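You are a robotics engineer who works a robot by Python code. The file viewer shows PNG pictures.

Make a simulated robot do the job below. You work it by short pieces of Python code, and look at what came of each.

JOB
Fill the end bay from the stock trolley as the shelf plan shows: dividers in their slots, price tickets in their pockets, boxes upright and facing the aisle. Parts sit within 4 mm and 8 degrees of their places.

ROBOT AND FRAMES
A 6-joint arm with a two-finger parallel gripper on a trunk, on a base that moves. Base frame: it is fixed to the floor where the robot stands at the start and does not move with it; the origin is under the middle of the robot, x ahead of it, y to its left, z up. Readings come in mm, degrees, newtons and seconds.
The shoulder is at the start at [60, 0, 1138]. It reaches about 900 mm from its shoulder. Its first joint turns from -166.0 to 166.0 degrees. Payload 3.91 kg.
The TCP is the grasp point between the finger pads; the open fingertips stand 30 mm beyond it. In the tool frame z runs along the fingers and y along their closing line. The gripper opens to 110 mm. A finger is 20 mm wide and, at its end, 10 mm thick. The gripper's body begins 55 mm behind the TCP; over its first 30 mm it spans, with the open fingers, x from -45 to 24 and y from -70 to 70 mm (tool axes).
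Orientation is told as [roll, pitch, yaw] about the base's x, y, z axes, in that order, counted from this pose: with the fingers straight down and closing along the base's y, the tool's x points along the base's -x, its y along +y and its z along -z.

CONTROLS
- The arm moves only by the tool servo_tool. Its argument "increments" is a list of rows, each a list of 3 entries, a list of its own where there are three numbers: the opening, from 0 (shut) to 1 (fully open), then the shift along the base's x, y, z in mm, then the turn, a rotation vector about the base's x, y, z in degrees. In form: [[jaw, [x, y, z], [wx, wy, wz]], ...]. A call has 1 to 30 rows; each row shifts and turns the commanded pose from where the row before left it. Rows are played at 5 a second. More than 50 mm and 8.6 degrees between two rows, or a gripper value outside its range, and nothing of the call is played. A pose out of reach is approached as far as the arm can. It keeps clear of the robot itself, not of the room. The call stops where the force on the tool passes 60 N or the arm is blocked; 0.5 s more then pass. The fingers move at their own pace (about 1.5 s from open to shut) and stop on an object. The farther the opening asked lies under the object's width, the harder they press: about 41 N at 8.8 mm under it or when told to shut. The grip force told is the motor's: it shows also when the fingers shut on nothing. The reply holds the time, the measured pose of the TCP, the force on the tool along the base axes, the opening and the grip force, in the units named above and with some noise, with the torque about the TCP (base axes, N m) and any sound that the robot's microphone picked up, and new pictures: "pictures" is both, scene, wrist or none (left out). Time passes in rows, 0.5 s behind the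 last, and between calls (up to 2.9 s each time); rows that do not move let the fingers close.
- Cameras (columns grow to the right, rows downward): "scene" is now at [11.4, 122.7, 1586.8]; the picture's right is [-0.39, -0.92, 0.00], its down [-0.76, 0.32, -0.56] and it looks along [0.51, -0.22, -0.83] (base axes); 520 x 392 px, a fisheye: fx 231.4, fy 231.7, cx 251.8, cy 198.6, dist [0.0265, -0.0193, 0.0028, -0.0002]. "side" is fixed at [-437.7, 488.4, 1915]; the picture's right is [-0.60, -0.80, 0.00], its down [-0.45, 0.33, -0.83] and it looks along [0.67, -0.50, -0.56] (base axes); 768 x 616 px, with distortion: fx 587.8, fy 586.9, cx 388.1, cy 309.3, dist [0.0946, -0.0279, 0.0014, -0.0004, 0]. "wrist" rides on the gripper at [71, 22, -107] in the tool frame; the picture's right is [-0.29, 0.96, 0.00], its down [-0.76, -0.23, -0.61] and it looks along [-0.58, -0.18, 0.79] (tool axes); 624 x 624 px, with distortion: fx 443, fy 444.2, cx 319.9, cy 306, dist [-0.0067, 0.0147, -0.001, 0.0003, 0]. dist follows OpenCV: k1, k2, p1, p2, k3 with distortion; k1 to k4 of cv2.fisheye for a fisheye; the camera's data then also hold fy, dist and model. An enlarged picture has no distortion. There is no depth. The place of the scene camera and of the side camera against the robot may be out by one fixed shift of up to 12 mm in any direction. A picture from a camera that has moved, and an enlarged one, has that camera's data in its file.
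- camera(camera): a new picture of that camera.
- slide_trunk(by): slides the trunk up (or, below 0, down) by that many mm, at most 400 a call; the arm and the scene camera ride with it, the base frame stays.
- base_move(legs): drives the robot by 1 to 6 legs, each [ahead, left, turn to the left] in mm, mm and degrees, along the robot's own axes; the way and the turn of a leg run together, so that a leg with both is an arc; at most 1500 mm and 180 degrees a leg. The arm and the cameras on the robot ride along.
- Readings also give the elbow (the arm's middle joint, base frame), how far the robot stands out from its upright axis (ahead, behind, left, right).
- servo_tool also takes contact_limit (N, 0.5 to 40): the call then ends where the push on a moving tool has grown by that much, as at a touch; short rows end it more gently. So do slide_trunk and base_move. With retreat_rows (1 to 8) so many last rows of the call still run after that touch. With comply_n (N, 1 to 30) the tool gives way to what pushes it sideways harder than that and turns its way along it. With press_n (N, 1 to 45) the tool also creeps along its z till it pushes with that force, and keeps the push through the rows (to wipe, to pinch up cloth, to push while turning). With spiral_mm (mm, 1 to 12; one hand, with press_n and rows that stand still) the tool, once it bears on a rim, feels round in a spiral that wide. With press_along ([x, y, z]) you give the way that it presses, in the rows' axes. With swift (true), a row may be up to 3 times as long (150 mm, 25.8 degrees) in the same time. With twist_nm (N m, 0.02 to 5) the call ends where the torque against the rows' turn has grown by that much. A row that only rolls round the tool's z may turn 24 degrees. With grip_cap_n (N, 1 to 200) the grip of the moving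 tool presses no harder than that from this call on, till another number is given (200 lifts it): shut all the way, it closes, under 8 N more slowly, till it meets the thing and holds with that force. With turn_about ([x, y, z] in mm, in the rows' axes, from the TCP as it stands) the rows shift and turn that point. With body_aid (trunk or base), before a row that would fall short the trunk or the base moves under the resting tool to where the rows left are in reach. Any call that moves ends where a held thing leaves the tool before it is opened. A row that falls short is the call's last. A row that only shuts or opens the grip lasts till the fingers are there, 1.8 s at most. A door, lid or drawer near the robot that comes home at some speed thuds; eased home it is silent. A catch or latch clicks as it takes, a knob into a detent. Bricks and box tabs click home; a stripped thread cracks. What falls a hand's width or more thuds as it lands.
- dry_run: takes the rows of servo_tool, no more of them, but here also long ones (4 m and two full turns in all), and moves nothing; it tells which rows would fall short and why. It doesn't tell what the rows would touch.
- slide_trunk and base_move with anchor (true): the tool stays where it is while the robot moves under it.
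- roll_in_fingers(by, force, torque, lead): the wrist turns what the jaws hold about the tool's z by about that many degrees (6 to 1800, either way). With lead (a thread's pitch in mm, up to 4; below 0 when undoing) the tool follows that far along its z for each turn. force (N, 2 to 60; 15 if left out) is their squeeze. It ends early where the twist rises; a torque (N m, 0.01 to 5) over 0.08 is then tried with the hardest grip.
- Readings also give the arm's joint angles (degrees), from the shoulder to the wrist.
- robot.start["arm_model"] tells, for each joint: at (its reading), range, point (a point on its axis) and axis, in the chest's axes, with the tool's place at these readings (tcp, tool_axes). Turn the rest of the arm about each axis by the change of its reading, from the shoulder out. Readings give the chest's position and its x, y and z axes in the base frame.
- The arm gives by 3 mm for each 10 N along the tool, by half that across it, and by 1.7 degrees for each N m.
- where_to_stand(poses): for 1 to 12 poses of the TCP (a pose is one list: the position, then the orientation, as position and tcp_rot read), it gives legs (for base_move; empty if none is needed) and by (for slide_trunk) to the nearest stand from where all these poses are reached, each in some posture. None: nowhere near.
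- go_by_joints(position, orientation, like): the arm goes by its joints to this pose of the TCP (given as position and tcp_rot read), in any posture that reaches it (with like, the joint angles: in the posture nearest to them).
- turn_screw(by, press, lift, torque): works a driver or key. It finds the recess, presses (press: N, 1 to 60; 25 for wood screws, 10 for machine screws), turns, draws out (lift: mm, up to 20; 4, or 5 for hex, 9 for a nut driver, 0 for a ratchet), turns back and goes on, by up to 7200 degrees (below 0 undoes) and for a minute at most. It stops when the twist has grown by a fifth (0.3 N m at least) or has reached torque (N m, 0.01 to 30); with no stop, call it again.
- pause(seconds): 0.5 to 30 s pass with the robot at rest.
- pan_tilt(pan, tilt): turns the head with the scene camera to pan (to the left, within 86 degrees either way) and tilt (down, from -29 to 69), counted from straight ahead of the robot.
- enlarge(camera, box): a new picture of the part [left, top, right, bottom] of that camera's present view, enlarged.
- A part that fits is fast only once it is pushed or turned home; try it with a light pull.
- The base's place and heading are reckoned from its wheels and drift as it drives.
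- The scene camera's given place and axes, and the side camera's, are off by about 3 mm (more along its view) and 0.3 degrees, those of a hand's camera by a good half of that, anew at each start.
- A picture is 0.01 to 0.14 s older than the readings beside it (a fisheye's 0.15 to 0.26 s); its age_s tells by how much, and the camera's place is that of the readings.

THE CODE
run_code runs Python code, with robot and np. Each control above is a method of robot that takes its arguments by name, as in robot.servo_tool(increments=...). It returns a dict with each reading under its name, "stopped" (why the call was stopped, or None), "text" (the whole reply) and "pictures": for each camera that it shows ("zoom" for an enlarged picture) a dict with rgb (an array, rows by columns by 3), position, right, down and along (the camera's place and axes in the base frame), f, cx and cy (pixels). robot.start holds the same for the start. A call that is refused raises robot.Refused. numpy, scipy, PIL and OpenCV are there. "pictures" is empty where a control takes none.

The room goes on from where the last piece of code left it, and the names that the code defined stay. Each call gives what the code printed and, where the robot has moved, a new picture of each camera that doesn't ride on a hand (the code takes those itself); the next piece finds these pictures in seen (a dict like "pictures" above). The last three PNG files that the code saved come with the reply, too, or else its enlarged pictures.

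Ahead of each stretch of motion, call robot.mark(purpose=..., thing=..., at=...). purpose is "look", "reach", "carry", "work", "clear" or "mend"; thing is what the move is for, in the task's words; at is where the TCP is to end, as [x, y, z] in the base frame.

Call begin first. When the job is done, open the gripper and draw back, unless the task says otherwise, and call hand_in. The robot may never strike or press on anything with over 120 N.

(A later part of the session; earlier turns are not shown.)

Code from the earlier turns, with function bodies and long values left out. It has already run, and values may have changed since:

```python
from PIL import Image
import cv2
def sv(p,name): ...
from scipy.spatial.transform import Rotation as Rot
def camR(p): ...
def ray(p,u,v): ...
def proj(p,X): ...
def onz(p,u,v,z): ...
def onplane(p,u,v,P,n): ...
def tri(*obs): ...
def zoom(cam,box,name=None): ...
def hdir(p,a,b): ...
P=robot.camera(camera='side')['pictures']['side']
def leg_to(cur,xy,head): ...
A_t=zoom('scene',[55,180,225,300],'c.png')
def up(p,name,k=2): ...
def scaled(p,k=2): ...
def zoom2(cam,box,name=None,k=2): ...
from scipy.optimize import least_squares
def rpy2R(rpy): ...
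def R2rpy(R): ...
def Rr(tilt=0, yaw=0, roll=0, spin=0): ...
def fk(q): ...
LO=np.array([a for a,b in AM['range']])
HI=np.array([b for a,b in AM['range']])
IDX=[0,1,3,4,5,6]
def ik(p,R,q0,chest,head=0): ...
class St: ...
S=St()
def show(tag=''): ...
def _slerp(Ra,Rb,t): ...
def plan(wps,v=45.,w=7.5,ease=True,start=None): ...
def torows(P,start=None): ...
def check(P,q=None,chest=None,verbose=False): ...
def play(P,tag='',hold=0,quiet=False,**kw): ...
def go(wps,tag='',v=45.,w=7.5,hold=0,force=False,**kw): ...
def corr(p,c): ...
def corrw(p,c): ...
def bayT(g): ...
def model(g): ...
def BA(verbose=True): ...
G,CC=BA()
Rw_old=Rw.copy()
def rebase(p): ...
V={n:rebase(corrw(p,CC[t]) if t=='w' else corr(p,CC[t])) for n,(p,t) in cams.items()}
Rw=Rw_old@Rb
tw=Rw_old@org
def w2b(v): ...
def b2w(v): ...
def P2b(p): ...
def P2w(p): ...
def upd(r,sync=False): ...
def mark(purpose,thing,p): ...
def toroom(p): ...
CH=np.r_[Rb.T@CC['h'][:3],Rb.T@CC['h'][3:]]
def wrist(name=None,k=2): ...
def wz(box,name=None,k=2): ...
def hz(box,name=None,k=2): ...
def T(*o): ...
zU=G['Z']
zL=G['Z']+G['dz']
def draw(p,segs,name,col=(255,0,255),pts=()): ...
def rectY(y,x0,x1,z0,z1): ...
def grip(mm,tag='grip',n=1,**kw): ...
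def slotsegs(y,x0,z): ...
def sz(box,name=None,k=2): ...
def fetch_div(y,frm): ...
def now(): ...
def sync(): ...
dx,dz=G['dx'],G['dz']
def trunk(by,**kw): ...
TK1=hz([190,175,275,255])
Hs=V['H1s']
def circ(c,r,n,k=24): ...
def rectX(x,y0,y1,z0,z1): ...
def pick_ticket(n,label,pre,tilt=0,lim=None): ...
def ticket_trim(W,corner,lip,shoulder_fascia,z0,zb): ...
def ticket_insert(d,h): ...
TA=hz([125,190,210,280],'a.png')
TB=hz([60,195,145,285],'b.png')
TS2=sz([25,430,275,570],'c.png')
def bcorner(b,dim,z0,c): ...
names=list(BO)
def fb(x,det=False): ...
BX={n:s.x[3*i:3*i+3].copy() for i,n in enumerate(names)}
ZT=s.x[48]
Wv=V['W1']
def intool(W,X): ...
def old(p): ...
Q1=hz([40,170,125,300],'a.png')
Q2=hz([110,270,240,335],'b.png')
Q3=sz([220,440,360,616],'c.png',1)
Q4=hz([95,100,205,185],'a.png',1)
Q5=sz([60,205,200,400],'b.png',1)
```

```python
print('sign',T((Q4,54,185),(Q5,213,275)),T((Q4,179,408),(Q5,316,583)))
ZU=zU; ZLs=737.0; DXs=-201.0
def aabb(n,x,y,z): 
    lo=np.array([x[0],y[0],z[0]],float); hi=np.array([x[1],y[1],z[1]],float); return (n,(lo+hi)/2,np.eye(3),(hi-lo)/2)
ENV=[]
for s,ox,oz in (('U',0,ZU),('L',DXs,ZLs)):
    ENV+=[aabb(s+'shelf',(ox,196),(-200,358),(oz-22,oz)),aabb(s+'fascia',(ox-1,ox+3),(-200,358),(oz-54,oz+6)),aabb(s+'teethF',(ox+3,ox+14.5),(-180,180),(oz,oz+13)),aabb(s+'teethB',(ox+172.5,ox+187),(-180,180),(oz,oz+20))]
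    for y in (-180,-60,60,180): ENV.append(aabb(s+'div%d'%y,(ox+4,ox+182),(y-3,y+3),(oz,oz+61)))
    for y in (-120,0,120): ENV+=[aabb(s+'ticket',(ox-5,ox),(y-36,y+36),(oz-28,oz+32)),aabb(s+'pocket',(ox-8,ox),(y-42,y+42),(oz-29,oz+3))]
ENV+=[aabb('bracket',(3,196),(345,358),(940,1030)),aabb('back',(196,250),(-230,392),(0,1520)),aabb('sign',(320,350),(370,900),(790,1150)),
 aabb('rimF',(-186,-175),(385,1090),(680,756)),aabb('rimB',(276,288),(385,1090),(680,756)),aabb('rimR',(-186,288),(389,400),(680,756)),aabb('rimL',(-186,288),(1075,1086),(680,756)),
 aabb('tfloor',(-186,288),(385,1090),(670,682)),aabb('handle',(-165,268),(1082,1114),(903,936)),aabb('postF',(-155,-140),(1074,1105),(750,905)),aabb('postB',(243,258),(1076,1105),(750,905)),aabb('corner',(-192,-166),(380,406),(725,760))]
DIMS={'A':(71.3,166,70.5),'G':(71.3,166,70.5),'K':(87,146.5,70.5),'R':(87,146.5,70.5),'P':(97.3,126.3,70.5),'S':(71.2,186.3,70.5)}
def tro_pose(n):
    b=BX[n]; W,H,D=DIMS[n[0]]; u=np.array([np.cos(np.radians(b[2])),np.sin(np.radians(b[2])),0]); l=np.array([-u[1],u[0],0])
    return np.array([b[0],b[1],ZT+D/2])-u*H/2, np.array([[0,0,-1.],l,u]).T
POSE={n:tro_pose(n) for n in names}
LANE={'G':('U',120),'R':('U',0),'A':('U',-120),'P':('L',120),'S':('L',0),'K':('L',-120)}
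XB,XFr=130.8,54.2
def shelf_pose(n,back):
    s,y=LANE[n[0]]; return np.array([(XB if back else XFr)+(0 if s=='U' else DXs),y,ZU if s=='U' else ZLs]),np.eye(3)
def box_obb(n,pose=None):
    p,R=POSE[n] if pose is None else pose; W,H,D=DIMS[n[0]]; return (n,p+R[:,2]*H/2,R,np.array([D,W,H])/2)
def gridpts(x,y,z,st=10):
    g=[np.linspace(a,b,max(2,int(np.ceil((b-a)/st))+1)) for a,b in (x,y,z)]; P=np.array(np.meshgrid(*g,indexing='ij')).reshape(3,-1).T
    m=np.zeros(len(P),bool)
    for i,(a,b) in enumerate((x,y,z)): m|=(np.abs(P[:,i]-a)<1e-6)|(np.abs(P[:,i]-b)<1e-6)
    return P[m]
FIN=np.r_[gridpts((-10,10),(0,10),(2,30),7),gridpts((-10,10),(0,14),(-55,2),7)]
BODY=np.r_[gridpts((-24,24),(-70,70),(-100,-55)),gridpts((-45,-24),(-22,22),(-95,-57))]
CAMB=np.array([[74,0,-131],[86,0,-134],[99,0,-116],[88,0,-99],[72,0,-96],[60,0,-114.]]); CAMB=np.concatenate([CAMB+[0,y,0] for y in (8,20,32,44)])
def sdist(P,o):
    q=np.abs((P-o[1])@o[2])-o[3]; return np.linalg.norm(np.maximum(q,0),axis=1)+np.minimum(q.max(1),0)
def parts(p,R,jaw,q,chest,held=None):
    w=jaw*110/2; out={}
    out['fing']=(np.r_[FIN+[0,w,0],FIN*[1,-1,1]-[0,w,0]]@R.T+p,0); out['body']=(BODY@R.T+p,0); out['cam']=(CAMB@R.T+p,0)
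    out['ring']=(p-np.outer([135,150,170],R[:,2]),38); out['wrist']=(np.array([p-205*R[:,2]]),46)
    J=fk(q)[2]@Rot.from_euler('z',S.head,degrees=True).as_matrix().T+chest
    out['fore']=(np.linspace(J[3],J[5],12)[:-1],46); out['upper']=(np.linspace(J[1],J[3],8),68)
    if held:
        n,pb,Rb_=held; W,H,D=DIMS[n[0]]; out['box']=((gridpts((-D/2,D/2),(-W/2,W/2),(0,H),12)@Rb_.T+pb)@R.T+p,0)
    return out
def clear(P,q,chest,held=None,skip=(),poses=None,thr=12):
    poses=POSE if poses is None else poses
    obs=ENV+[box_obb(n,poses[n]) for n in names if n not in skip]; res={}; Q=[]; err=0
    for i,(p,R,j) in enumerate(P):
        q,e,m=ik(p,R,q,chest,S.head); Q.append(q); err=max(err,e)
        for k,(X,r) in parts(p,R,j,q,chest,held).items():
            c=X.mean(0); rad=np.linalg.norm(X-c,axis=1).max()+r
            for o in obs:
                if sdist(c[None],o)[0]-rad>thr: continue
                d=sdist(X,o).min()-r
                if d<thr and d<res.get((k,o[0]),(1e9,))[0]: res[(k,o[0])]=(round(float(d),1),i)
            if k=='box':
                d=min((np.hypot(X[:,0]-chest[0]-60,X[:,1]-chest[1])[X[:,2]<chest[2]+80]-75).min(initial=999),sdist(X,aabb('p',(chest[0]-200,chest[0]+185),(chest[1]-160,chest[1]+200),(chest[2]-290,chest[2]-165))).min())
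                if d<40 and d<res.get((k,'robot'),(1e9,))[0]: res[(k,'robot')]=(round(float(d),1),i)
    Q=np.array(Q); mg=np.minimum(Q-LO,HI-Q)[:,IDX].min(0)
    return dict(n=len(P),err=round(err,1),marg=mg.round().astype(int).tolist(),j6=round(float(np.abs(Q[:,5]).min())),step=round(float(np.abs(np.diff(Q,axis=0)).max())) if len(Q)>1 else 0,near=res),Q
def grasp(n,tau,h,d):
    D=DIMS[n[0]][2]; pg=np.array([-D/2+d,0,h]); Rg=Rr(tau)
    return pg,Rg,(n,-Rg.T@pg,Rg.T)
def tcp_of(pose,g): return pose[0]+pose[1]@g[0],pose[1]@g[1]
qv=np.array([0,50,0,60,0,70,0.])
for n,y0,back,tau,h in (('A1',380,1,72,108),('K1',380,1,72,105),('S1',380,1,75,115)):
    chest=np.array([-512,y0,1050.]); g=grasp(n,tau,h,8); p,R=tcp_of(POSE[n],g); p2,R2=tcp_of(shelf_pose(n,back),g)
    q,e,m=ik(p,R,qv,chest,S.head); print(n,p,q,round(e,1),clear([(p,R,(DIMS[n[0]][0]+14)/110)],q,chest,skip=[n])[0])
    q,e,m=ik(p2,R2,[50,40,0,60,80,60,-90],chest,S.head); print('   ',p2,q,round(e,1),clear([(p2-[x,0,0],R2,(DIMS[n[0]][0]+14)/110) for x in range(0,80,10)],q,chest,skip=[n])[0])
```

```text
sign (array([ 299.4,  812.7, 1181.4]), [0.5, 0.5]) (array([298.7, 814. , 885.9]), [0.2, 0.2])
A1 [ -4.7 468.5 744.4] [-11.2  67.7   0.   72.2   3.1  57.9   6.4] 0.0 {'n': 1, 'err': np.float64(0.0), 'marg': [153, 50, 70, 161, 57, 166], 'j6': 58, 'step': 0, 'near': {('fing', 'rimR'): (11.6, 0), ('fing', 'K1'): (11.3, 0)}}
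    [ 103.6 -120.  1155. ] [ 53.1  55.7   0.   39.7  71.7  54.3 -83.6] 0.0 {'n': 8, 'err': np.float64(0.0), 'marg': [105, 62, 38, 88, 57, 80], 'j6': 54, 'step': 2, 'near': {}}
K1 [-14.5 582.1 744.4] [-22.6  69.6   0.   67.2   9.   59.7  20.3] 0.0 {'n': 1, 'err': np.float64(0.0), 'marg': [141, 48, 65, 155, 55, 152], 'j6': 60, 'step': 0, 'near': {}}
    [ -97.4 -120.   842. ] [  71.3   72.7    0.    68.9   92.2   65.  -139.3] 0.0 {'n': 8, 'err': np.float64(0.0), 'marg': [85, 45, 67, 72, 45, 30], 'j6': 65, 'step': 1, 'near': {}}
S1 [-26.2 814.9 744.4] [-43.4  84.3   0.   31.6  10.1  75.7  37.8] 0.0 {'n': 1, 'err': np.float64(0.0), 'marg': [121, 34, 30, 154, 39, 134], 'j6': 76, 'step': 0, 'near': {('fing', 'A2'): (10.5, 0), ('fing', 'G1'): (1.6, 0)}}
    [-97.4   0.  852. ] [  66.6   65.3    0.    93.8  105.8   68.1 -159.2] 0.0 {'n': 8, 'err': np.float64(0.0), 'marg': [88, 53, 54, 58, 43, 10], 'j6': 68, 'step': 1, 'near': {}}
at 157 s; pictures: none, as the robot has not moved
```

```python
ENV=[o for o in ENV if o[0]!='sign']+[aabb('sign',(296,320),(370,830),(880,1195))]
def ikq(p,R,chest,kind):
    d=p-205*R[:,2]-chest-[60,0,0]; j1=-np.degrees(np.arctan2(d[1],d[0]))
    q0=[j1,60,0,60,0,65,-j1] if kind=='pick' else [j1,60,0,60,80,65,-110]
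    if kind=='rev': q0=[j1,60,0,60,0,65,-180-j1]
    q,e,m=ik(p,R,q0,chest,0); mg=np.minimum(q-LO,HI-q); mg[3]=min(q[3]-8,HI[3]-q[3]); 
    return q,(min(mg[IDX].min(),abs(q[5])-8) if e<.5 else -99)
JOB={'A1':(1,72,108),'K1':(1,72,105),'A2':(0,80,95),'S1':(1,75,115),'G1':(1,72,108),'G2':(0,100,92),'R1':(1,76,112),'R2':(0,100,92),'P2':(1,76,108),'P1':(0,105,92),'K2':(0,105,100),'S2':(0,100,95)}
for zc in (900,980,1060):
  print('chest z',zc)
  for n,(back,tau,h) in JOB.items():
    g=grasp(n,tau,h,6); p,R=tcp_of(POSE[n],g); p2,R2=tcp_of(shelf_pose(n,back),g); a=[];b=[]
    for y0 in range(300,900,20):
        ch=np.array([-510,y0,zc]); k='rev' if n=='A2' else 'pick'
        if min(ikq(p,R,ch,k)[1],ikq(p-R[:,2]*70,R,ch,k)[1])>12: a.append(y0)
        if min(ikq(p2,R2,ch,'pl')[1],ikq(p2+[-5,0,40],R2,ch,'pl')[1],ikq(p2+[-70,0,10],R2,ch,'pl')[1])>12: b.append(y0)
    print('  ',n,'pick',a[:1]+a[-1:],'place',b[:1]+b[-1:])
```

```text
chest z 900
   A1 pick [300, 880] place [300, 320]
   K1 pick [300, 880] place [300, 540]
   A2 pick [300, 580] place [300, 400]
   S1 pick [380, 880] place [300, 660]
   G1 pick [500, 880] place [300, 560]
   G2 pick [300, 880] place [300, 680]
   R1 pick [560, 880] place [300, 460]
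   R2 pick [300, 760] place [300, 560]
   P2 pick [] place [360, 780]
   P1 pick [420, 880] place [560, 780]
   K2 pick [580, 880] place [320, 540]
   S2 pick [640, 880] place [380, 660]
chest z 980
   A1 pick [300, 880] place [300, 380]
   K1 pick [300, 880] place [300, 520]
   A2 pick [300, 580] place [300, 440]
   S1 pick [360, 880] place [340, 640]
   G1 pick [500, 880] place [300, 620]
   G2 pick [300, 880] place [300, 720]
   R1 pick [560, 880] place [300, 500]
   R2 pick [300, 760] place [300, 600]
   P2 pick [] place [480, 760]
   P1 pick [420, 880] place [600, 760]
   K2 pick [580, 880] place [360, 520]
   S2 pick [640, 880] place [420, 640]
chest z 1060
   A1 pick [300, 880] place [300, 420]
   K1 pick [300, 880] place [300, 520]
   A2 pick [300, 460] place [300, 480]
   S1 pick [360, 880] place [400, 640]
   G1 pick [500, 880] place [300, 660]
   G2 pick [300, 880] place [300, 720]
   R1 pick [560, 880] place [300, 540]
   R2 pick [300, 740] place [300, 600]
   P2 pick [] place [520, 760]
   P1 pick [440, 880] place [620, 720]
   K2 pick [600, 880] place [380, 480]
   S2 pick [660, 880] place [460, 620]
at 157 s; pictures: none, as the robot has not moved
```

```python
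mark('clear','Red Flask price ticket',[-170,170,1110])
S.cp=S.p.copy()
go([dict(p=S.cp+[0,0,42],v=25,b=15),dict(p=[-90,50,1140],b=50),dict(p=[-175,170,1110],R=Rr(-5),jaw=88)],'away')
TKU=hz([250,155,345,200],None,1); 
def base_to(x,y):
    tgt=P2b([x,y,0]); c=P2b([S.chest[0],S.chest[1],0]); hd=np.degrees(np.arctan2(Rw[1,0],Rw[0,0]))
    cur=[c[0],c[1],hd+S.head]; turn=hd if abs(S.head)>1.5 else cur[2]
    leg=leg_to(cur,tgt[:2],turn); print('leg',np.round(leg,1))
    r=robot.base_move(legs=[leg]); upd(r,True); show('base'); return r
mark('reach','Amber Tumbler box',[-5,468,745])
base_to(-512,380)
```

```text
away t 161.9 p [-174.6  169.5 1110.8] dp [ 0.4 -0.5  0.8] dR [ 0.3  0.2 -0. ] F [-0.   0.1 -0.4] T [-0.04, -0.05, 0.0] w 88.5 gf 0.1 q [-12.  19.  87.   1.  79.  11.] chest [-615.3   90.2 1079.5] stop None ["joints allow a turn about the tool's z of: [160.0, -180.0]"]
leg [ 98.3 291.6   0. ]
base t 164.2 p [ -68.9  459.2 1111.7] dp [0. 0. 0.] dR [0. 0. 0.] F [ 0.3 -0.1 -0.4] T [-0.0, 0.03, -0.01] w 88.5 gf 0.0 q [-12.  19.  87.   1.  79.  11.] chest [-508.9  380.1 1080.6] stop None []
at 164 s; pictures: scene, side, 199_zoom.png
```

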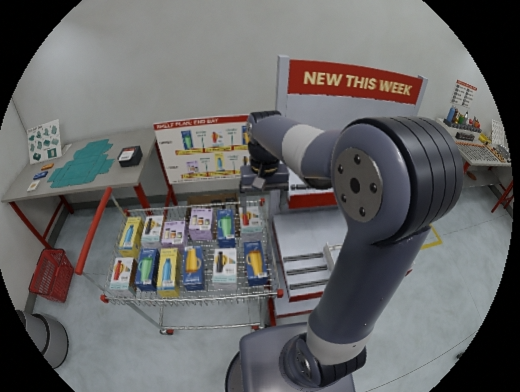

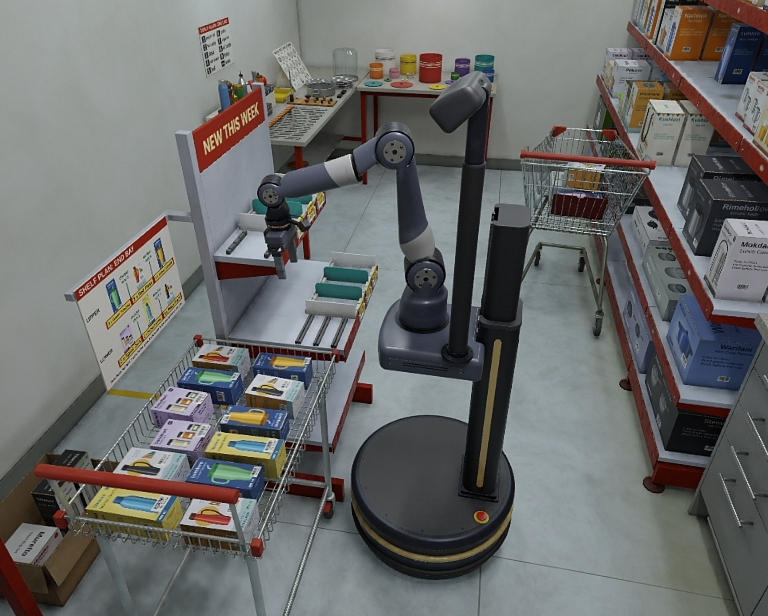

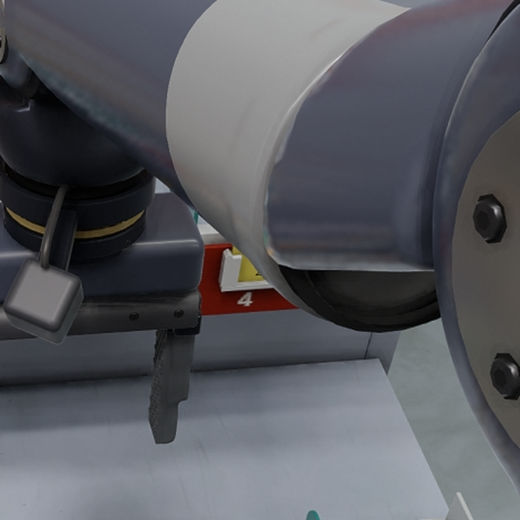

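```python
def ortho(p,o,u,v,ru,rv,res=0.5):
    a=np.arange(-ru,ru+1e-6,res); b=np.arange(-rv,rv+1e-6,res); A,B=np.meshgrid(a,b)
    X=o+A[...,None]*u+B[...,None]*v; uv=proj(p,X.reshape(-1,3)).reshape(*A.shape,2).astype(np.float32)
    im=np.asarray(p['rgb']).astype(np.float32); ok=(uv[...,0]>0)&(uv[...,1]>0)&(uv[...,0]<im.shape[1]-1)&(uv[...,1]<im.shape[0]-1)
    return cv2.remap(im,uv[...,0],uv[...,1],cv2.INTER_LINEAR),ok
def hp(im): 
    return cv2.GaussianBlur(im,(0,0),1.2)-cv2.GaussianBlur(im,(0,0),8)
def match(ref,cur,o,u,v,ru,rv,sr=20,res=0.5):
    T_,ok=ortho(ref,o,u,v,ru,rv,res); I,ok2=ortho(cur,o,u,v,ru+sr,rv+sr,res)
    if ok.mean()<.97 or ok2.mean()<.6: return None
    c=cv2.matchTemplate(hp(I),hp(T_),cv2.TM_CCOEFF_NORMED); j,i=np.unravel_index(c.argmax(),c.shape)
    if not(0<i<c.shape[1]-1 and 0<j<c.shape[0]-1): return None
    di=(c[j,i-1]-c[j,i+1])/(2*(c[j,i-1]-2*c[j,i]+c[j,i+1])); dj=(c[j-1,i]-c[j+1,i])/(2*(c[j-1,i]-2*c[j,i]+c[j+1,i]))
    return o+u*((i+di)*res-sr)+v*((j+dj)*res-sr),float(c[j,i])
REF={n:(TA if n in('A1','K1','R2','G2','P1') else TB) for n in names}
def boxmarks(n):
    b=BX[n]; W,H,D=DIMS[n[0]]; u=np.array([np.cos(np.radians(b[2])),np.sin(np.radians(b[2])),0]); l=np.array([-u[1],u[0],0]); c=np.array([b[0],b[1],ZT+D+0.3])
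    return [(n,REF[n],c+u*s*H/4,l,u,W/2-3,H/4-3) for s in (-1,1)]
ex,ey,ez=np.eye(3)
BAYM=[('Lcorner',TK1,np.array([dx,335,zL-15]),ey,ez,30,30)]
def hz_at(X,half=42,name=None,k=2):
    p=corr(toroom(robot.camera(camera='scene')['pictures']['scene']),CH); uv=proj(p,X)[0]
    x0=int(np.clip(uv[0]-half,0,520-2*half)); y0=int(np.clip(uv[1]-half,0,392-2*half))
    return hz([x0,y0,x0+2*half,y0+2*half],name,k)
def sz_at(X,half=60,name=None,k=2):
    uv=proj(dict(P,**{k_:V['B3'][k_] for k_ in ('position','right','down','along')}),X)[0]
    return sz([uv[0]-half,uv[1]-half*.8,uv[0]+half,uv[1]+half*.8],name,k)
INTRO=list(names)
def observe(thr=.55,sr=22):
    obs=[]; pics=[hz_at([50,y,750],46) for y in (520,740,960)]
    for n in INTRO:
        cur=pics[int(np.argmin(np.abs(np.array([520,740,960])-BX[n][1])))]
        for (nn,ref,o,u,v,ru,rv) in boxmarks(n):
            m=match(ref,cur,o,u,v,ru,rv,sr)
            if m and m[1]>thr: obs.append((nn,o,cur,proj(cur,m[0])[0],m[1]))
    return obs
def solve(obs,z=True):
    c0=S.chest*[1,1,0]
    def ap(x,X): return Rot.from_euler('z',x[2],degrees=True).apply(X-c0)+c0+[x[0],x[1],x[3]]
    def f(x): return np.r_[np.concatenate([(proj(p,ap(x,X))[0]-uv)*np.dot(X-p['position'],p['along'])/p['f'] for n,X,p,uv,s in obs]),x[3]/1.0]
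    s=least_squares(f,np.zeros(4),loss='soft_l1',f_scale=.7); e=s.fun[:-1].reshape(-1,2)
    print('fit',np.round(s.x,2).tolist(),'n',len(obs),'rms',np.sqrt((e**2).mean()).round(2),[(o[0],r.round(1).tolist()) for o,r in zip(obs,e) if np.abs(r).max()>1.5])
    return s.x,c0
def apply_fit(x,c0):
    # true bay point X appears at Rz(X-c0)+c0+t in the present frame
    global Rw,tw
    Rz=Rot.from_euler('z',x[2],degrees=True).as_matrix(); t=c0-Rz@c0+[x[0],x[1],0]
    S.cp=Rz.T@(S.cp-t); S.cR=Rz.T@S.cR
    tw=tw+Rw@t; Rw=Rw@Rz; upd(S.r); print('chest',S.chest,'head',round(S.head,2))
ob=observe(); x,c0=solve(ob); apply_fit(x,c0)
def bayseg():
    s=[]
    for ox,oz in ((0,zU),(dx,zL)):
        s+=rectX(ox,-199.5,358,oz+6.4-59,oz+6.4)
        for y in (-179.5,179.5,60,-60): s+=rectY(y,ox+4.5,ox+181,oz,oz+59.5)
    return s
def boxseg(n,pose=None):
    p,R=POSE[n] if pose is None else pose; W,H,D=DIMS[n[0]]; C=[p+R@[a*D/2,b*W/2,c*H] for a in(-1,1) for b in (-1,1) for c in (0,1)]
    return [(C[i],C[j]) for i in range(8) for j in range(i) if bin(i^j).count('1')==1]
h1=hz_at([-100,380,745],42); draw(h1,bayseg()+sum([boxseg(n) for n in ('A1','K1')],[]),'a.png')
```

```text
fit [4.45, 3.34, 0.09, -1.27] n 24 rms 0.21 []
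chest [-513.3  376.8 1080.6] head -1.24
at 164 s; pictures: a.png
```

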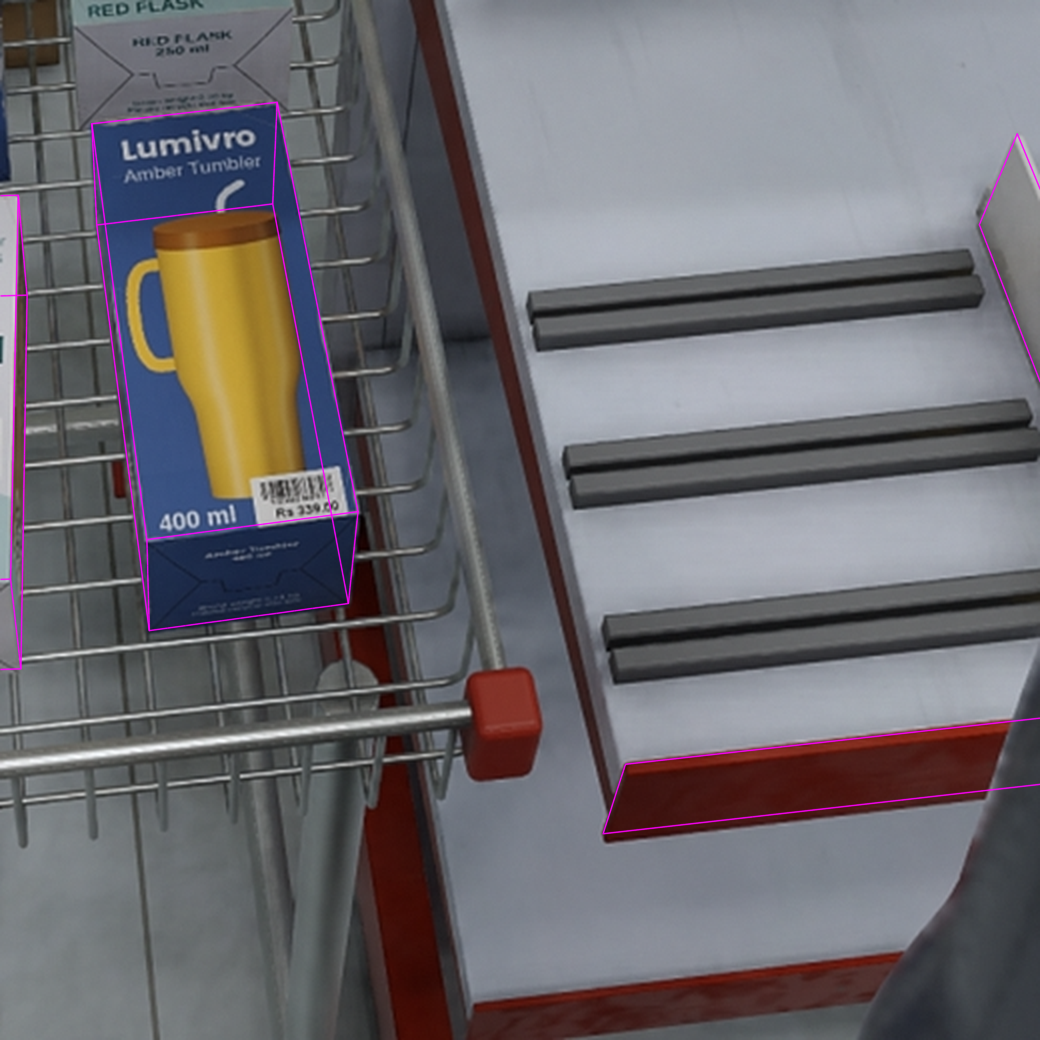

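```python
def wrist_fit(n,W):
    obs=[]
    b=BX[n]; Wd,H,D=DIMS[n[0]]; u=np.array([np.cos(np.radians(b[2])),np.sin(np.radians(b[2])),0]); l=np.array([-u[1],u[0],0]); c=np.array([b[0],b[1],ZT+D+0.3])
    for a in np.arange(-H/2+20,H/2-19,15):
        for s in (-1,1):
            o=c+u*a+l*s*(Wd/2-22); m=match(REF[n],W,o,l,u,19,17,9)
            if m and m[1]>.6: obs.append((o,proj(W,m[0])[0]))
    if len(obs)<3: print('too few',len(obs)); return None
    def f(x): return np.r_[np.concatenate([(proj(W,Rot.from_euler('z',x[3],degrees=True).apply(X-c)+c+x[:3])[0]-uv)*np.dot(X-W['position'],W['along'])/W['f'] for X,uv in obs]),x[2]/4,x[3]/1.]
    s=least_squares(f,np.zeros(4),loss='soft_l1',f_scale=.4); print('wrist fit',s.x.round(2).tolist(),len(obs),'rms',np.sqrt(np.median(s.fun[:-2]**2)).round(2))
    return s.x
def safe(wps,held=None,skip=(),v=45,w=7.5,need=3,tag='',allow=(),**kw):
    P=plan(wps,v,w); c,Q=clear(P,S.q,S.chest,held,skip)
    bad={k:d for k,d in c['near'].items() if d[0]<need and not any(a==k or a==k[1] for a in allow)}
    print(tag,'plan',c)
    if bad or c['err']>1 or min(c['marg'])<3 or c['step']>25: raise Exception('bad plan %s'%bad)
    return play(P,tag,**kw)
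LABEL={'A':'Amber Tumbler box','G':'Green Tumbler box','K':'Black Flask box','R':'Red Flask box','P':'Spice Jars box','S':'School Bottle box'}
def pregrasp(n,tau,h,d,via,gap=14,up=48):
    S.n=n; S.g=grasp(n,tau,h,d); p,R=tcp_of(POSE[n],S.g); jaw=min(110,DIMS[n[0]][0]+gap)
    mark('reach',LABEL[n[0]],p)
    safe(via+[dict(p=p-R[:,2]*(up+d+45),R=R,jaw=jaw,b=35),dict(p=p-R[:,2]*(up+d),v=25)],tag='pre')
    S.W=wrist(); return wrist_fit(n,S.W)
x=pregrasp('A1',72,108,10,[])
draw(S.W,boxseg('A1')+boxseg('K1'),'a.png'); Image.open('a.png').resize((800,800)).save('a.png')
```

```text
pre plan {'n': 10, 'err': np.float64(0.0), 'marg': [152, 51, 65, 161, 37, 161], 'j6': 63, 'step': 7, 'near': {}}
pre t 166.8 p [ 13.1 466.8 796.7] dp [-0.  -2.3 -0.9] dR [ 0.1 -0.1  0. ] F [-0.6  0.1  0.2] T [-0.02, 0.01, -0.01] w 85.4 gf 0.0 q [-11.  67.  69.   3.  62.   6.] chest [-512.7  376.7 1080.5] stop None ["joints allow a turn about the tool's z of: [160.0, -170.0]"]
wrist fit [0.72, -0.49, -4.22, -0.02] 11 rms 0.13
at 167 s; pictures: scene, side, a.png
```

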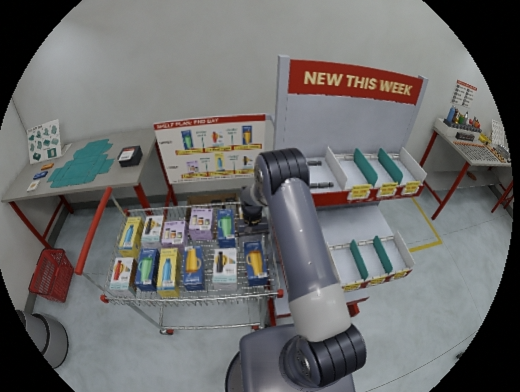

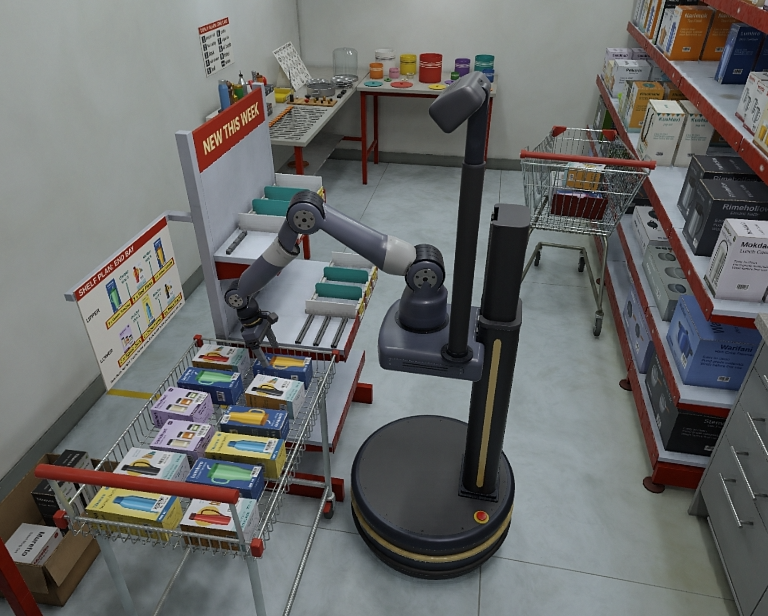

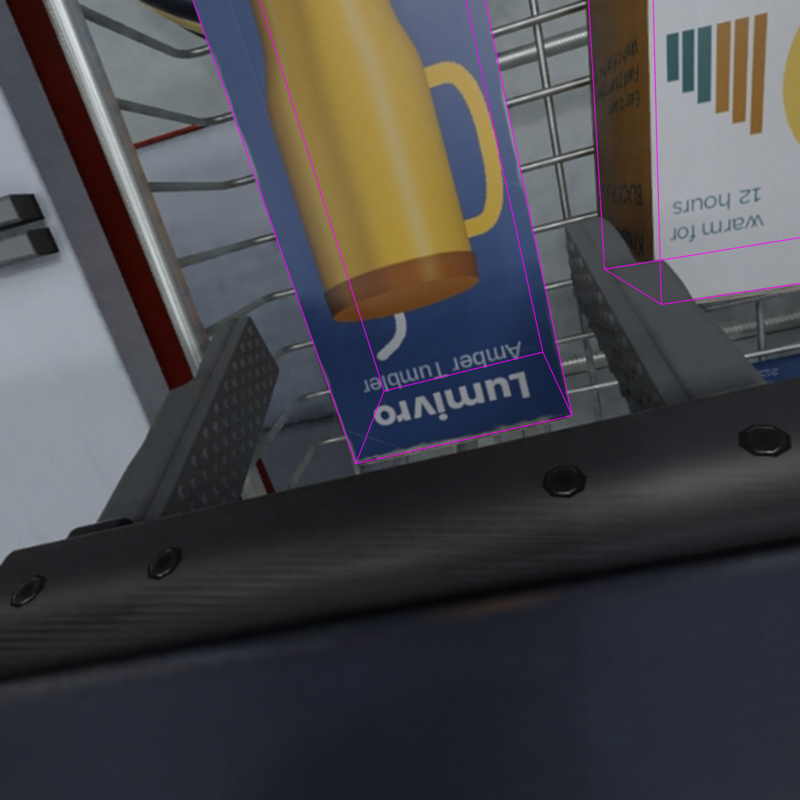

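```python
def take(x,lim=None,dzw=0.8):
    n=S.n; p0,R0_=POSE[n]; c=p0+R0_[:,2]*DIMS[n[0]][1]/2
    Rz=Rot.from_euler('z',x[3],degrees=True).as_matrix(); off=np.array([x[0],x[1],x[2]*dzw])
    pose=(c+Rz@(p0-c)+off,Rz@R0_); p,R=tcp_of(pose,S.g)
    kw={} if lim is None else dict(contact_limit=lim)
    go([dict(p=p-R[:,2]*(S.g[0][0]+35.25+38),R=R,v=12 if lim is None else 5,b=0),dict(p=p,v=18 if lim is None else 5)],'down',**kw)
    if S.r['stopped'] or np.linalg.norm(S.F)>4: raise Exception('touched on the way down')
    grip(0,grip_cap_n=24)
    assert abs(S.w-DIMS[n[0]][0])<6
    W=wrist(); y=wrist_fit(n,W)
    if y is not None:
        off=np.array([y[0],y[1],y[2]*dzw]); pose=(p0+off,pose[1])
    pb=S.R.T@(pose[0]-S.p); print('in hand',pb,'plan',S.g[2][1]); pb[1]=0
    S.held=(n,pb,S.g[2][2]); INTRO.remove(n)
take(x)
import itertools
def place_pose(back):
    n,pb,Rb_=S.held; p,R=shelf_pose(n,back); Rt=R@Rb_.T; return p-Rt@pb,Rt
def carry_plans(back,lift=None):
    n=S.n; p2,R2=place_pose(back); up=LANE[n[0]][0]=='U'; best=None
    t0=np.degrees(np.arctan2(S.cR[0,2],-S.cR[2,2])); tau=np.degrees(np.arctan2(R2[0,2],-R2[2,2]))
    lift=lift or [dict(p=S.cp+[0,0,30],v=18,b=5),dict(p=S.cp+[-10,0,105],b=45)]
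    end=[dict(p=p2+([-75,0,78] if back else [-45,8,78]),R=R2,b=35),dict(p=p2+[-2,0,40],v=30,b=12),dict(p=p2+[-2,0,22],v=15)] if back else [dict(p=p2+[-50,6,80],R=R2,b=35),dict(p=p2+[-3,0,46],v=30,b=8),dict(p=p2+[-3,0,24],v=15)]
    out=[]
    for xm,ym,zm,tm in itertools.product((-170,-230) if up else (-130,-200),(150,260,370) if p2[1]<100 else (260,370),(1050,1170) if up else (950,1000),(25,50,70)):
        wps=lift+[dict(p=[xm,ym,zm],R=Rr(tm),b=110)]+end; P=plan(wps)
        q=S.q; Q=[]; ok=True
        for a,b,j in P:
            q,e,m=ik(a,b,q,S.chest,S.head); Q.append(q)
            if e>.5 or m<4: ok=False;break
        if not ok: continue
        Q=np.array(Q); st=np.abs(np.diff(Q,axis=0)).max()
        out.append((len(P)+st*.7+0.01*np.abs(np.diff(Q,axis=0)).sum(),st,wps))
    out.sort(key=lambda t:t[0])
    for sc,st,wps in out[:14]:
        P=plan(wps); c,Q=clear(P,S.q,S.chest,S.held,[n],thr=22)
        mid={k:d for k,d in c['near'].items() if 3<d[1]<len(P)-5 and d[0]<14}
        if not mid and st<22: print('chosen',wps[len(lift)]['p'],c); return wps
        lastc=c
    print('none',len(out),lastc if out else None)
wps=carry_plans(True)
```

```text
down t 168.2 p [ -3.8 465.7 738.2] dp [ 0.2 -2.3 -0.9] dR [ 0.1 -0.1  0. ] F [-0.1 -0.2 -0.1] T [-0.04, 0.01, 0.03] w 85.4 gf 0.1 q [-11.  73.  70.   3.  56.   6.] chest [-512.7  376.7 1080.6] stop None ["joints allow a turn about the tool's z of: [160.0, -170.0]"]
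grip t 169.2 p [ -3.5 465.6 738.7] dp [ 0.5 -2.4 -0.4] dR [-0.   0.1 -0.1] F [0.1 0.1 0.9] T [0.08, -0.01, 0.0] w 73.6 gf 22.1 q [-12.  73.  69.   3.  56.   6.] chest [-512.7  376.7 1080.5] stop None ['mean force: [-0.42, -0.01, 0.06]', "joints allow a turn about the tool's z of: [160.0, -170.0]"]
wrist fit [0.72, -3.04, -8.78, 0.12] 8 rms 0.41
in hand [94.3 -0.4 60.8] plan [94.9  0.  57.4]
none 34 {'n': 29, 'err': np.float64(0.0), 'marg': [106, 47, 33, 91, 54, 85], 'j6': 49, 'step': 16, 'near': {('box', 'tfloor'): (1.8, 0), ('box', 'Udiv60'): (19.1, 20), ('box', 'Uticket'): (19.8, 20), ('box', 'Udiv-60'): (2.5, 22), ('box', 'Udiv-180'): (21.3, 25), ('box', 'UteethB'): (8.7, 28)}}
at 169 s; pictures: scene, side
```

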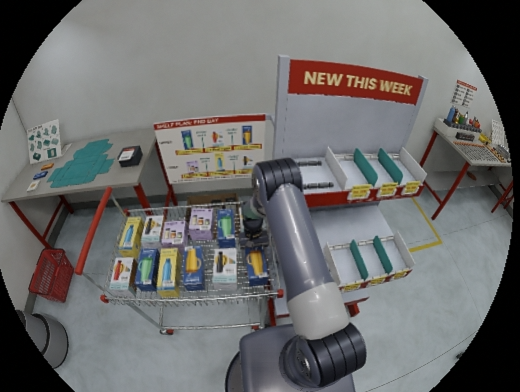

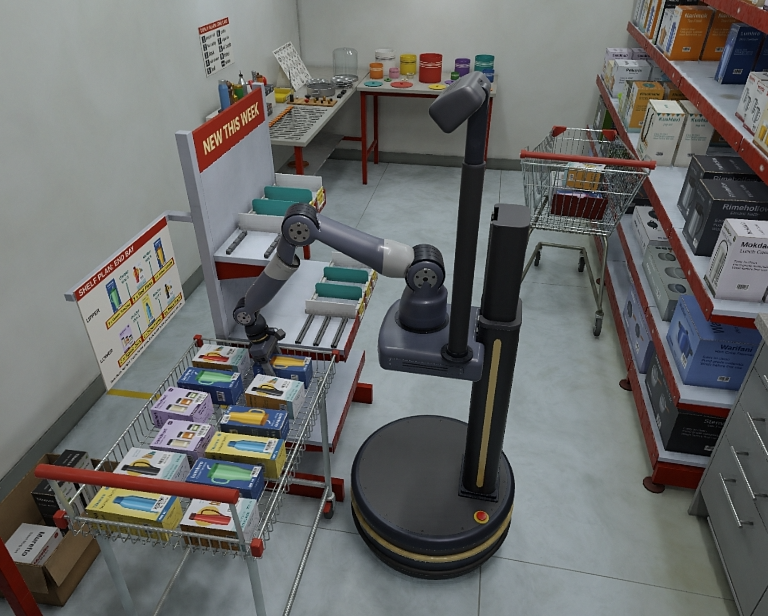

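```python
W=wrist(); draw(W,boxseg('A1',(POSE['A1'][0]+[0.7,-2.5,-3.3],POSE['A1'][1])),'a.png',pts=[S.p+S.R@[10,s*S.w/2,30] for s in (1,-1)]); print(wrist_fit('A1',W))
```

```text
wrist fit [0.72, -3.04, -8.78, 0.12] 8 rms 0.41
[ 0.7 -3.  -8.8  0.1]
at 169 s; pictures: a.png
```

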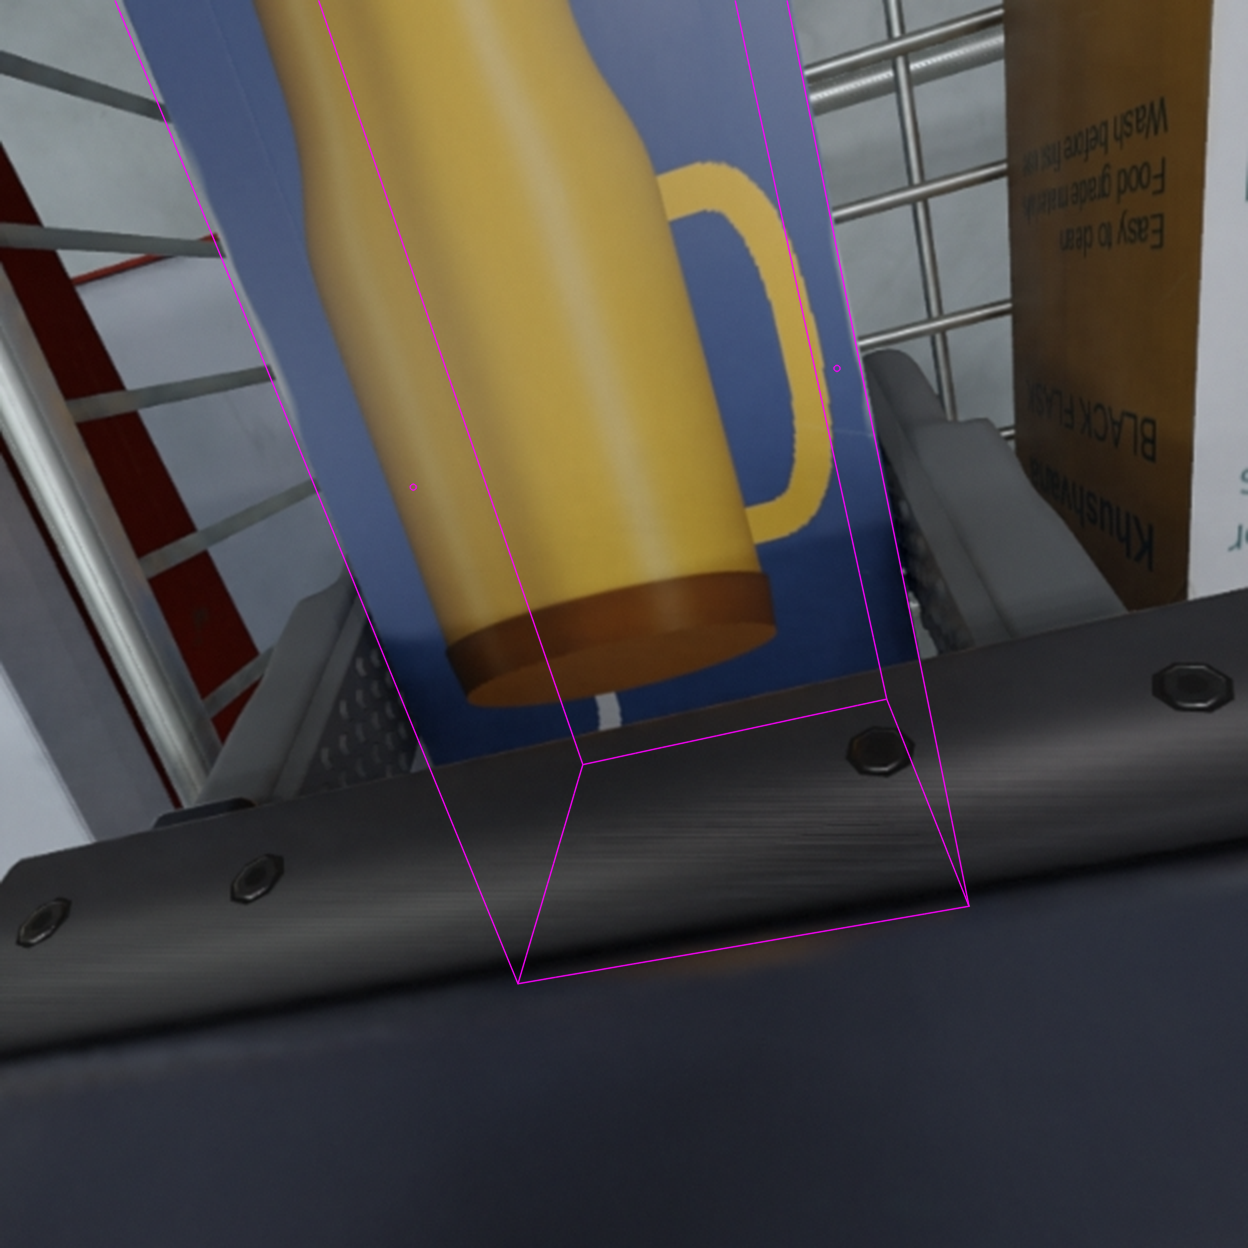

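```python
def sethold(pose):
    pb=S.R.T@(pose[0]-S.p); pb[1]=0; S.held=(S.n,pb,S.g[2][2]); print('in hand',pb)
sethold((POSE['A1'][0]+[0.7,-0.5,-3.3],None))
def carry_plans(back,lift=None,mids=None,pre=None):
    n=S.n; p2,R2=place_pose(back); up=LANE[n[0]][0]=='U'
    lift=lift if lift is not None else [dict(p=S.cp+[0,0,30],v=18,b=5),dict(p=S.cp+[-10,0,115],b=45)]
    end=[dict(p=p2+[-105,4,92],R=R2,b=35),dict(p=p2+[-2,0,50],v=30,b=15),dict(p=p2+[-2,0,22],v=15)] if back else [dict(p=p2+[-70,4,88],R=R2,b=35),dict(p=p2+[-3,0,52],v=30,b=8),dict(p=p2+[-3,0,24],v=15)]
    out=[]
    for xm,ym,zm,tm in mids or itertools.product((-150,-220) if up else (-100,-180),(150,260,370) if p2[1]<100 else (260,370,460),(1050,1170) if up else (950,1000),(25,50,70)):
        wps=lift+(pre or [])+[dict(p=[xm,ym,zm],R=Rr(tm),b=110)]+end; P=plan(wps)
        q=S.q; Q=[]; ok=True
        for a,b,j in P:
            q,e,m=ik(a,b,q,S.chest,S.head); Q.append(q)
            if e>.5 or m<4: ok=False;break
        if not ok: continue
        Q=np.array(Q); st=np.abs(np.diff(Q,axis=0)).max()
        out.append((len(P)+st*.7+0.01*np.abs(np.diff(Q,axis=0)).sum(),st,wps))
    out.sort(key=lambda t:t[0]); lastc=None
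    for sc,st,wps in out[:16]:
        P=plan(wps); c,Q=clear(P,S.q,S.chest,S.held,[n],thr=20)
        lane=[LANE[n[0]][0]+'div%d'%(LANE[n[0]][1]+s) for s in (60,-60)]
        mid={k:d for k,d in c['near'].items() if 4<d[1]<len(P)-4 and d[0]<(14 if k[1] not in lane else min(14,(114-DIMS[n[0]][0])/2-3))}
        if not mid and st<22: print('chosen',wps[len(lift)+len(pre or [])]['p'],c); return wps
        lastc=c
    print('none',len(out),lastc)
wps=carry_plans(True)
mark('carry',LABEL['A'],place_pose(True)[0])
play(plan(wps),'carry',hold=1)
def held_pose(): n,pb,Rb_=S.held; return S.p+S.R@pb,S.R@Rb_
def views(n,pose,both=True):
    c=pose[0]+[0,0,DIMS[n[0]][1]*.5]
    a=sz_at(c,52,None,1.0 if False else 1); b=hz_at(c,40,None,1)
    S.sv,S.hv=scaled(a,2),scaled(b,2)
    draw(a,boxseg(n,pose),'a.png'); draw(b,boxseg(n,pose),'b.png')
views('A1',held_pose())
```

```text
in hand [95.4  0.  57.3]
none 34 {'n': 29, 'err': np.float64(0.0), 'marg': [103, 47, 21, 91, 54, 81], 'j6': 34, 'step': 20, 'near': {('box', 'tfloor'): (5.5, 0), ('box', 'Uticket'): (15.0, 20), ('box', 'Udiv-60'): (0.1, 20), ('box', 'UteethB'): (8.7, 28)}}
Traceback (most recent call last):
  File "code67", line 29, in <module>
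    play(plan(wps),'carry',hold=1)
         ~~~~^^^^^
  File "code14", line 8, in plan
    for q in wps:
             ^^^
TypeError: 'NoneType' object is not iterable
at 169 s; pictures: none, as the robot has not moved
```

```python
def carry_plans(back,lift=None,mids=None,pre=None):
    n=S.n; p2,R2=place_pose(back); up=LANE[n[0]][0]=='U'
    lift=lift if lift is not None else [dict(p=S.cp+[0,0,30],v=18,b=5),dict(p=S.cp+[-10,0,115],b=45)]
    out=[]
    for xe in ((-175,-130) if back else (-105,-70)):
      end=[dict(p=p2+[xe,8,92],R=R2,b=50),dict(p=p2+[-2,0,58],v=35,b=18),dict(p=p2+[-2,0,22],v=15)] if back else [dict(p=p2+[xe,8,90],R=R2,b=40),dict(p=p2+[-3,0,56],v=30,b=8),dict(p=p2+[-3,0,24],v=15)]
      for xm,ym,zm,tm in mids or itertools.product((-150,-220) if up else (-100,-180),(150,260,370) if p2[1]<100 else (260,370,460),(1100,1200) if up else (950,1000),(30,55)):
        wps=lift+(pre or [])+[dict(p=[xm,ym,zm],R=Rr(tm),b=110)]+end; P=plan(wps)
        q=S.q; Q=[]; ok=True
        for a,b,j in P:
            q,e,m=ik(a,b,q,S.chest,S.head); Q.append(q)
            if e>.5 or m<4: ok=False;break
        if not ok: continue
        Q=np.array(Q); st=np.abs(np.diff(Q,axis=0)).max()
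        out.append((len(P)+st*.7+0.01*np.abs(np.diff(Q,axis=0)).sum(),st,wps))
    out.sort(key=lambda t:t[0]); lastc=None
    for sc,st,wps in out[:40]:
        P=plan(wps); c,Q=clear(P,S.q,S.chest,S.held,[n],thr=20)
        lane=[LANE[n[0]][0]+'div%d'%(LANE[n[0]][1]+s) for s in (60,-60)]
        mid={k:d for k,d in c['near'].items() if 4<d[1]<len(P)-4 and d[0]<(14 if k[1] not in lane else min(14,(114-DIMS[n[0]][0])/2-3))}
        if not mid and st<22: print('chosen',wps[len(lift)+len(pre or [])]['p'],c); return wps
        lastc=c
    raise Exception('no plan %d %s'%(len(out),lastc))
wps=carry_plans(True)
mark('carry',LABEL['A'],place_pose(True)[0])
play(plan(wps),'carry',hold=1)
def held_pose(): n,pb,Rb_=S.held; return S.p+S.R@pb,S.R@Rb_
def views(n,pose,both=True):
    c=pose[0]+[0,0,DIMS[n[0]][1]*.5]
    a=sz_at(c,52,None,1); b=hz_at(c,40,None,1)
    S.sv,S.hv=a,b
    draw(a,boxseg(n,pose),'a.png'); draw(b,boxseg(n,pose),'b.png')
views('A1',held_pose())
```

```text
chosen [-150, 370, 1200] {'n': 29, 'err': np.float64(0.0), 'marg': [102, 47, 37, 91, 53, 83], 'j6': 51, 'step': 15, 'near': {('box', 'tfloor'): (5.8, 0), ('body', 'Ufascia'): (20.0, 5), ('box', 'Udiv-60'): (17.3, 20), ('box', 'UteethB'): (8.7, 28)}}
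carry t 176.4 p [ 103.7 -122.9 1175.5] dp [-0.1 -2.9 -2. ] dR [-0.1 -0.   0.3] F [ 0.7  0.3 -1.7] T [-0.01, 0.05, -0.02] w 73.5 gf 21.4 q [ 53.  56.  41.  73.  54. -86.] chest [-513.2  375.4 1082.4] stop None ["joints allow a turn about the tool's z of: [250.0, -80.0]"]
at 176 s; pictures: scene, side, a.png, b.png
```

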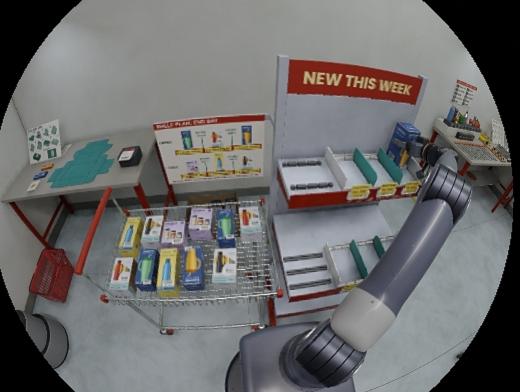

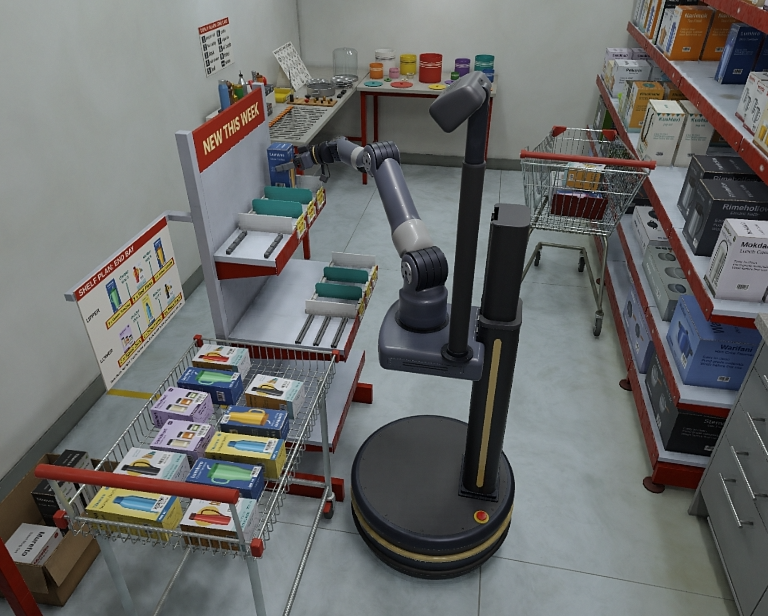

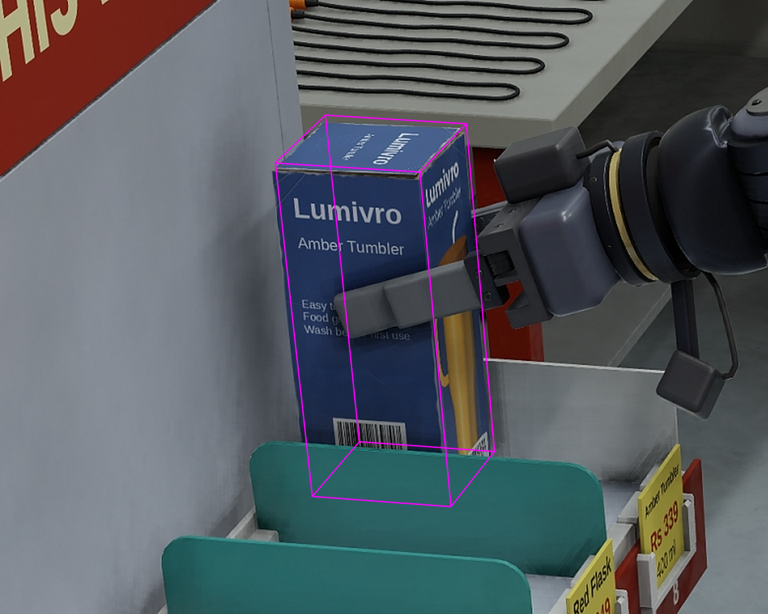

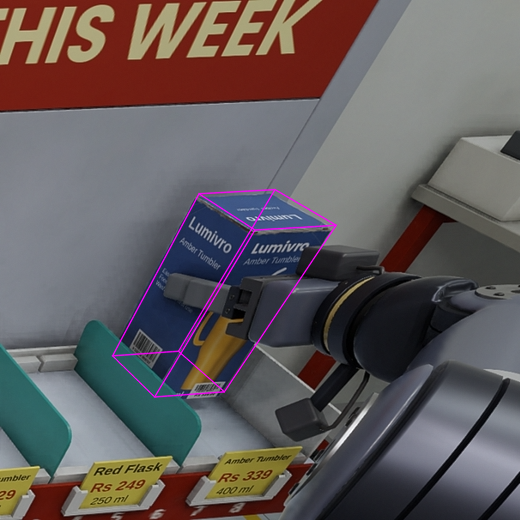

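```python
def setdown(back,trim=(0,0)):
    p2,R2=place_pose(back); e=S.p-S.cp; t=p2+np.r_[trim,0]-np.r_[e[:2]*0.5,0]
    go([dict(p=t+[0,0,14],v=5,b=3),dict(p=t+[0,0,-7],v=4)],'set',contact_limit=5)
    hp_=held_pose(); print('box',hp_[0],'target',shelf_pose(S.n,back)[0]); return hp_
hp_=setdown(True)
views('A1',shelf_pose('A1',True))
```

```text
set STOP t 178.3 p [ 105.1 -119.4 1160.5] dp [-0.8 -0.8 12. ] dR [-0.4 -0.3  0.3] F [ 0.6 -1.1  0.8] T [-0.03, 0.01, 0.0] w 73.5 gf 22.1 q [ 52.  56.  43.  75.  53. -89.] chest [-513.2  375.4 1082.4] stop stopped in row 7: the force on the tool changed by as much as was asked; the commanded pose now lies on the row's line, as far along as the tool got ["joints allow a turn about the tool's z of: [260.0, -80.0]", "stopped in row 7: the force on the tool changed by as much as was asked; the commanded pose now lies on the row's line, as far along as the tool got"]
box [ 130.6 -120.  1052.2] target [ 130.8 -120.  1047. ]
at 178 s; pictures: scene, side, a.png, b.png
```

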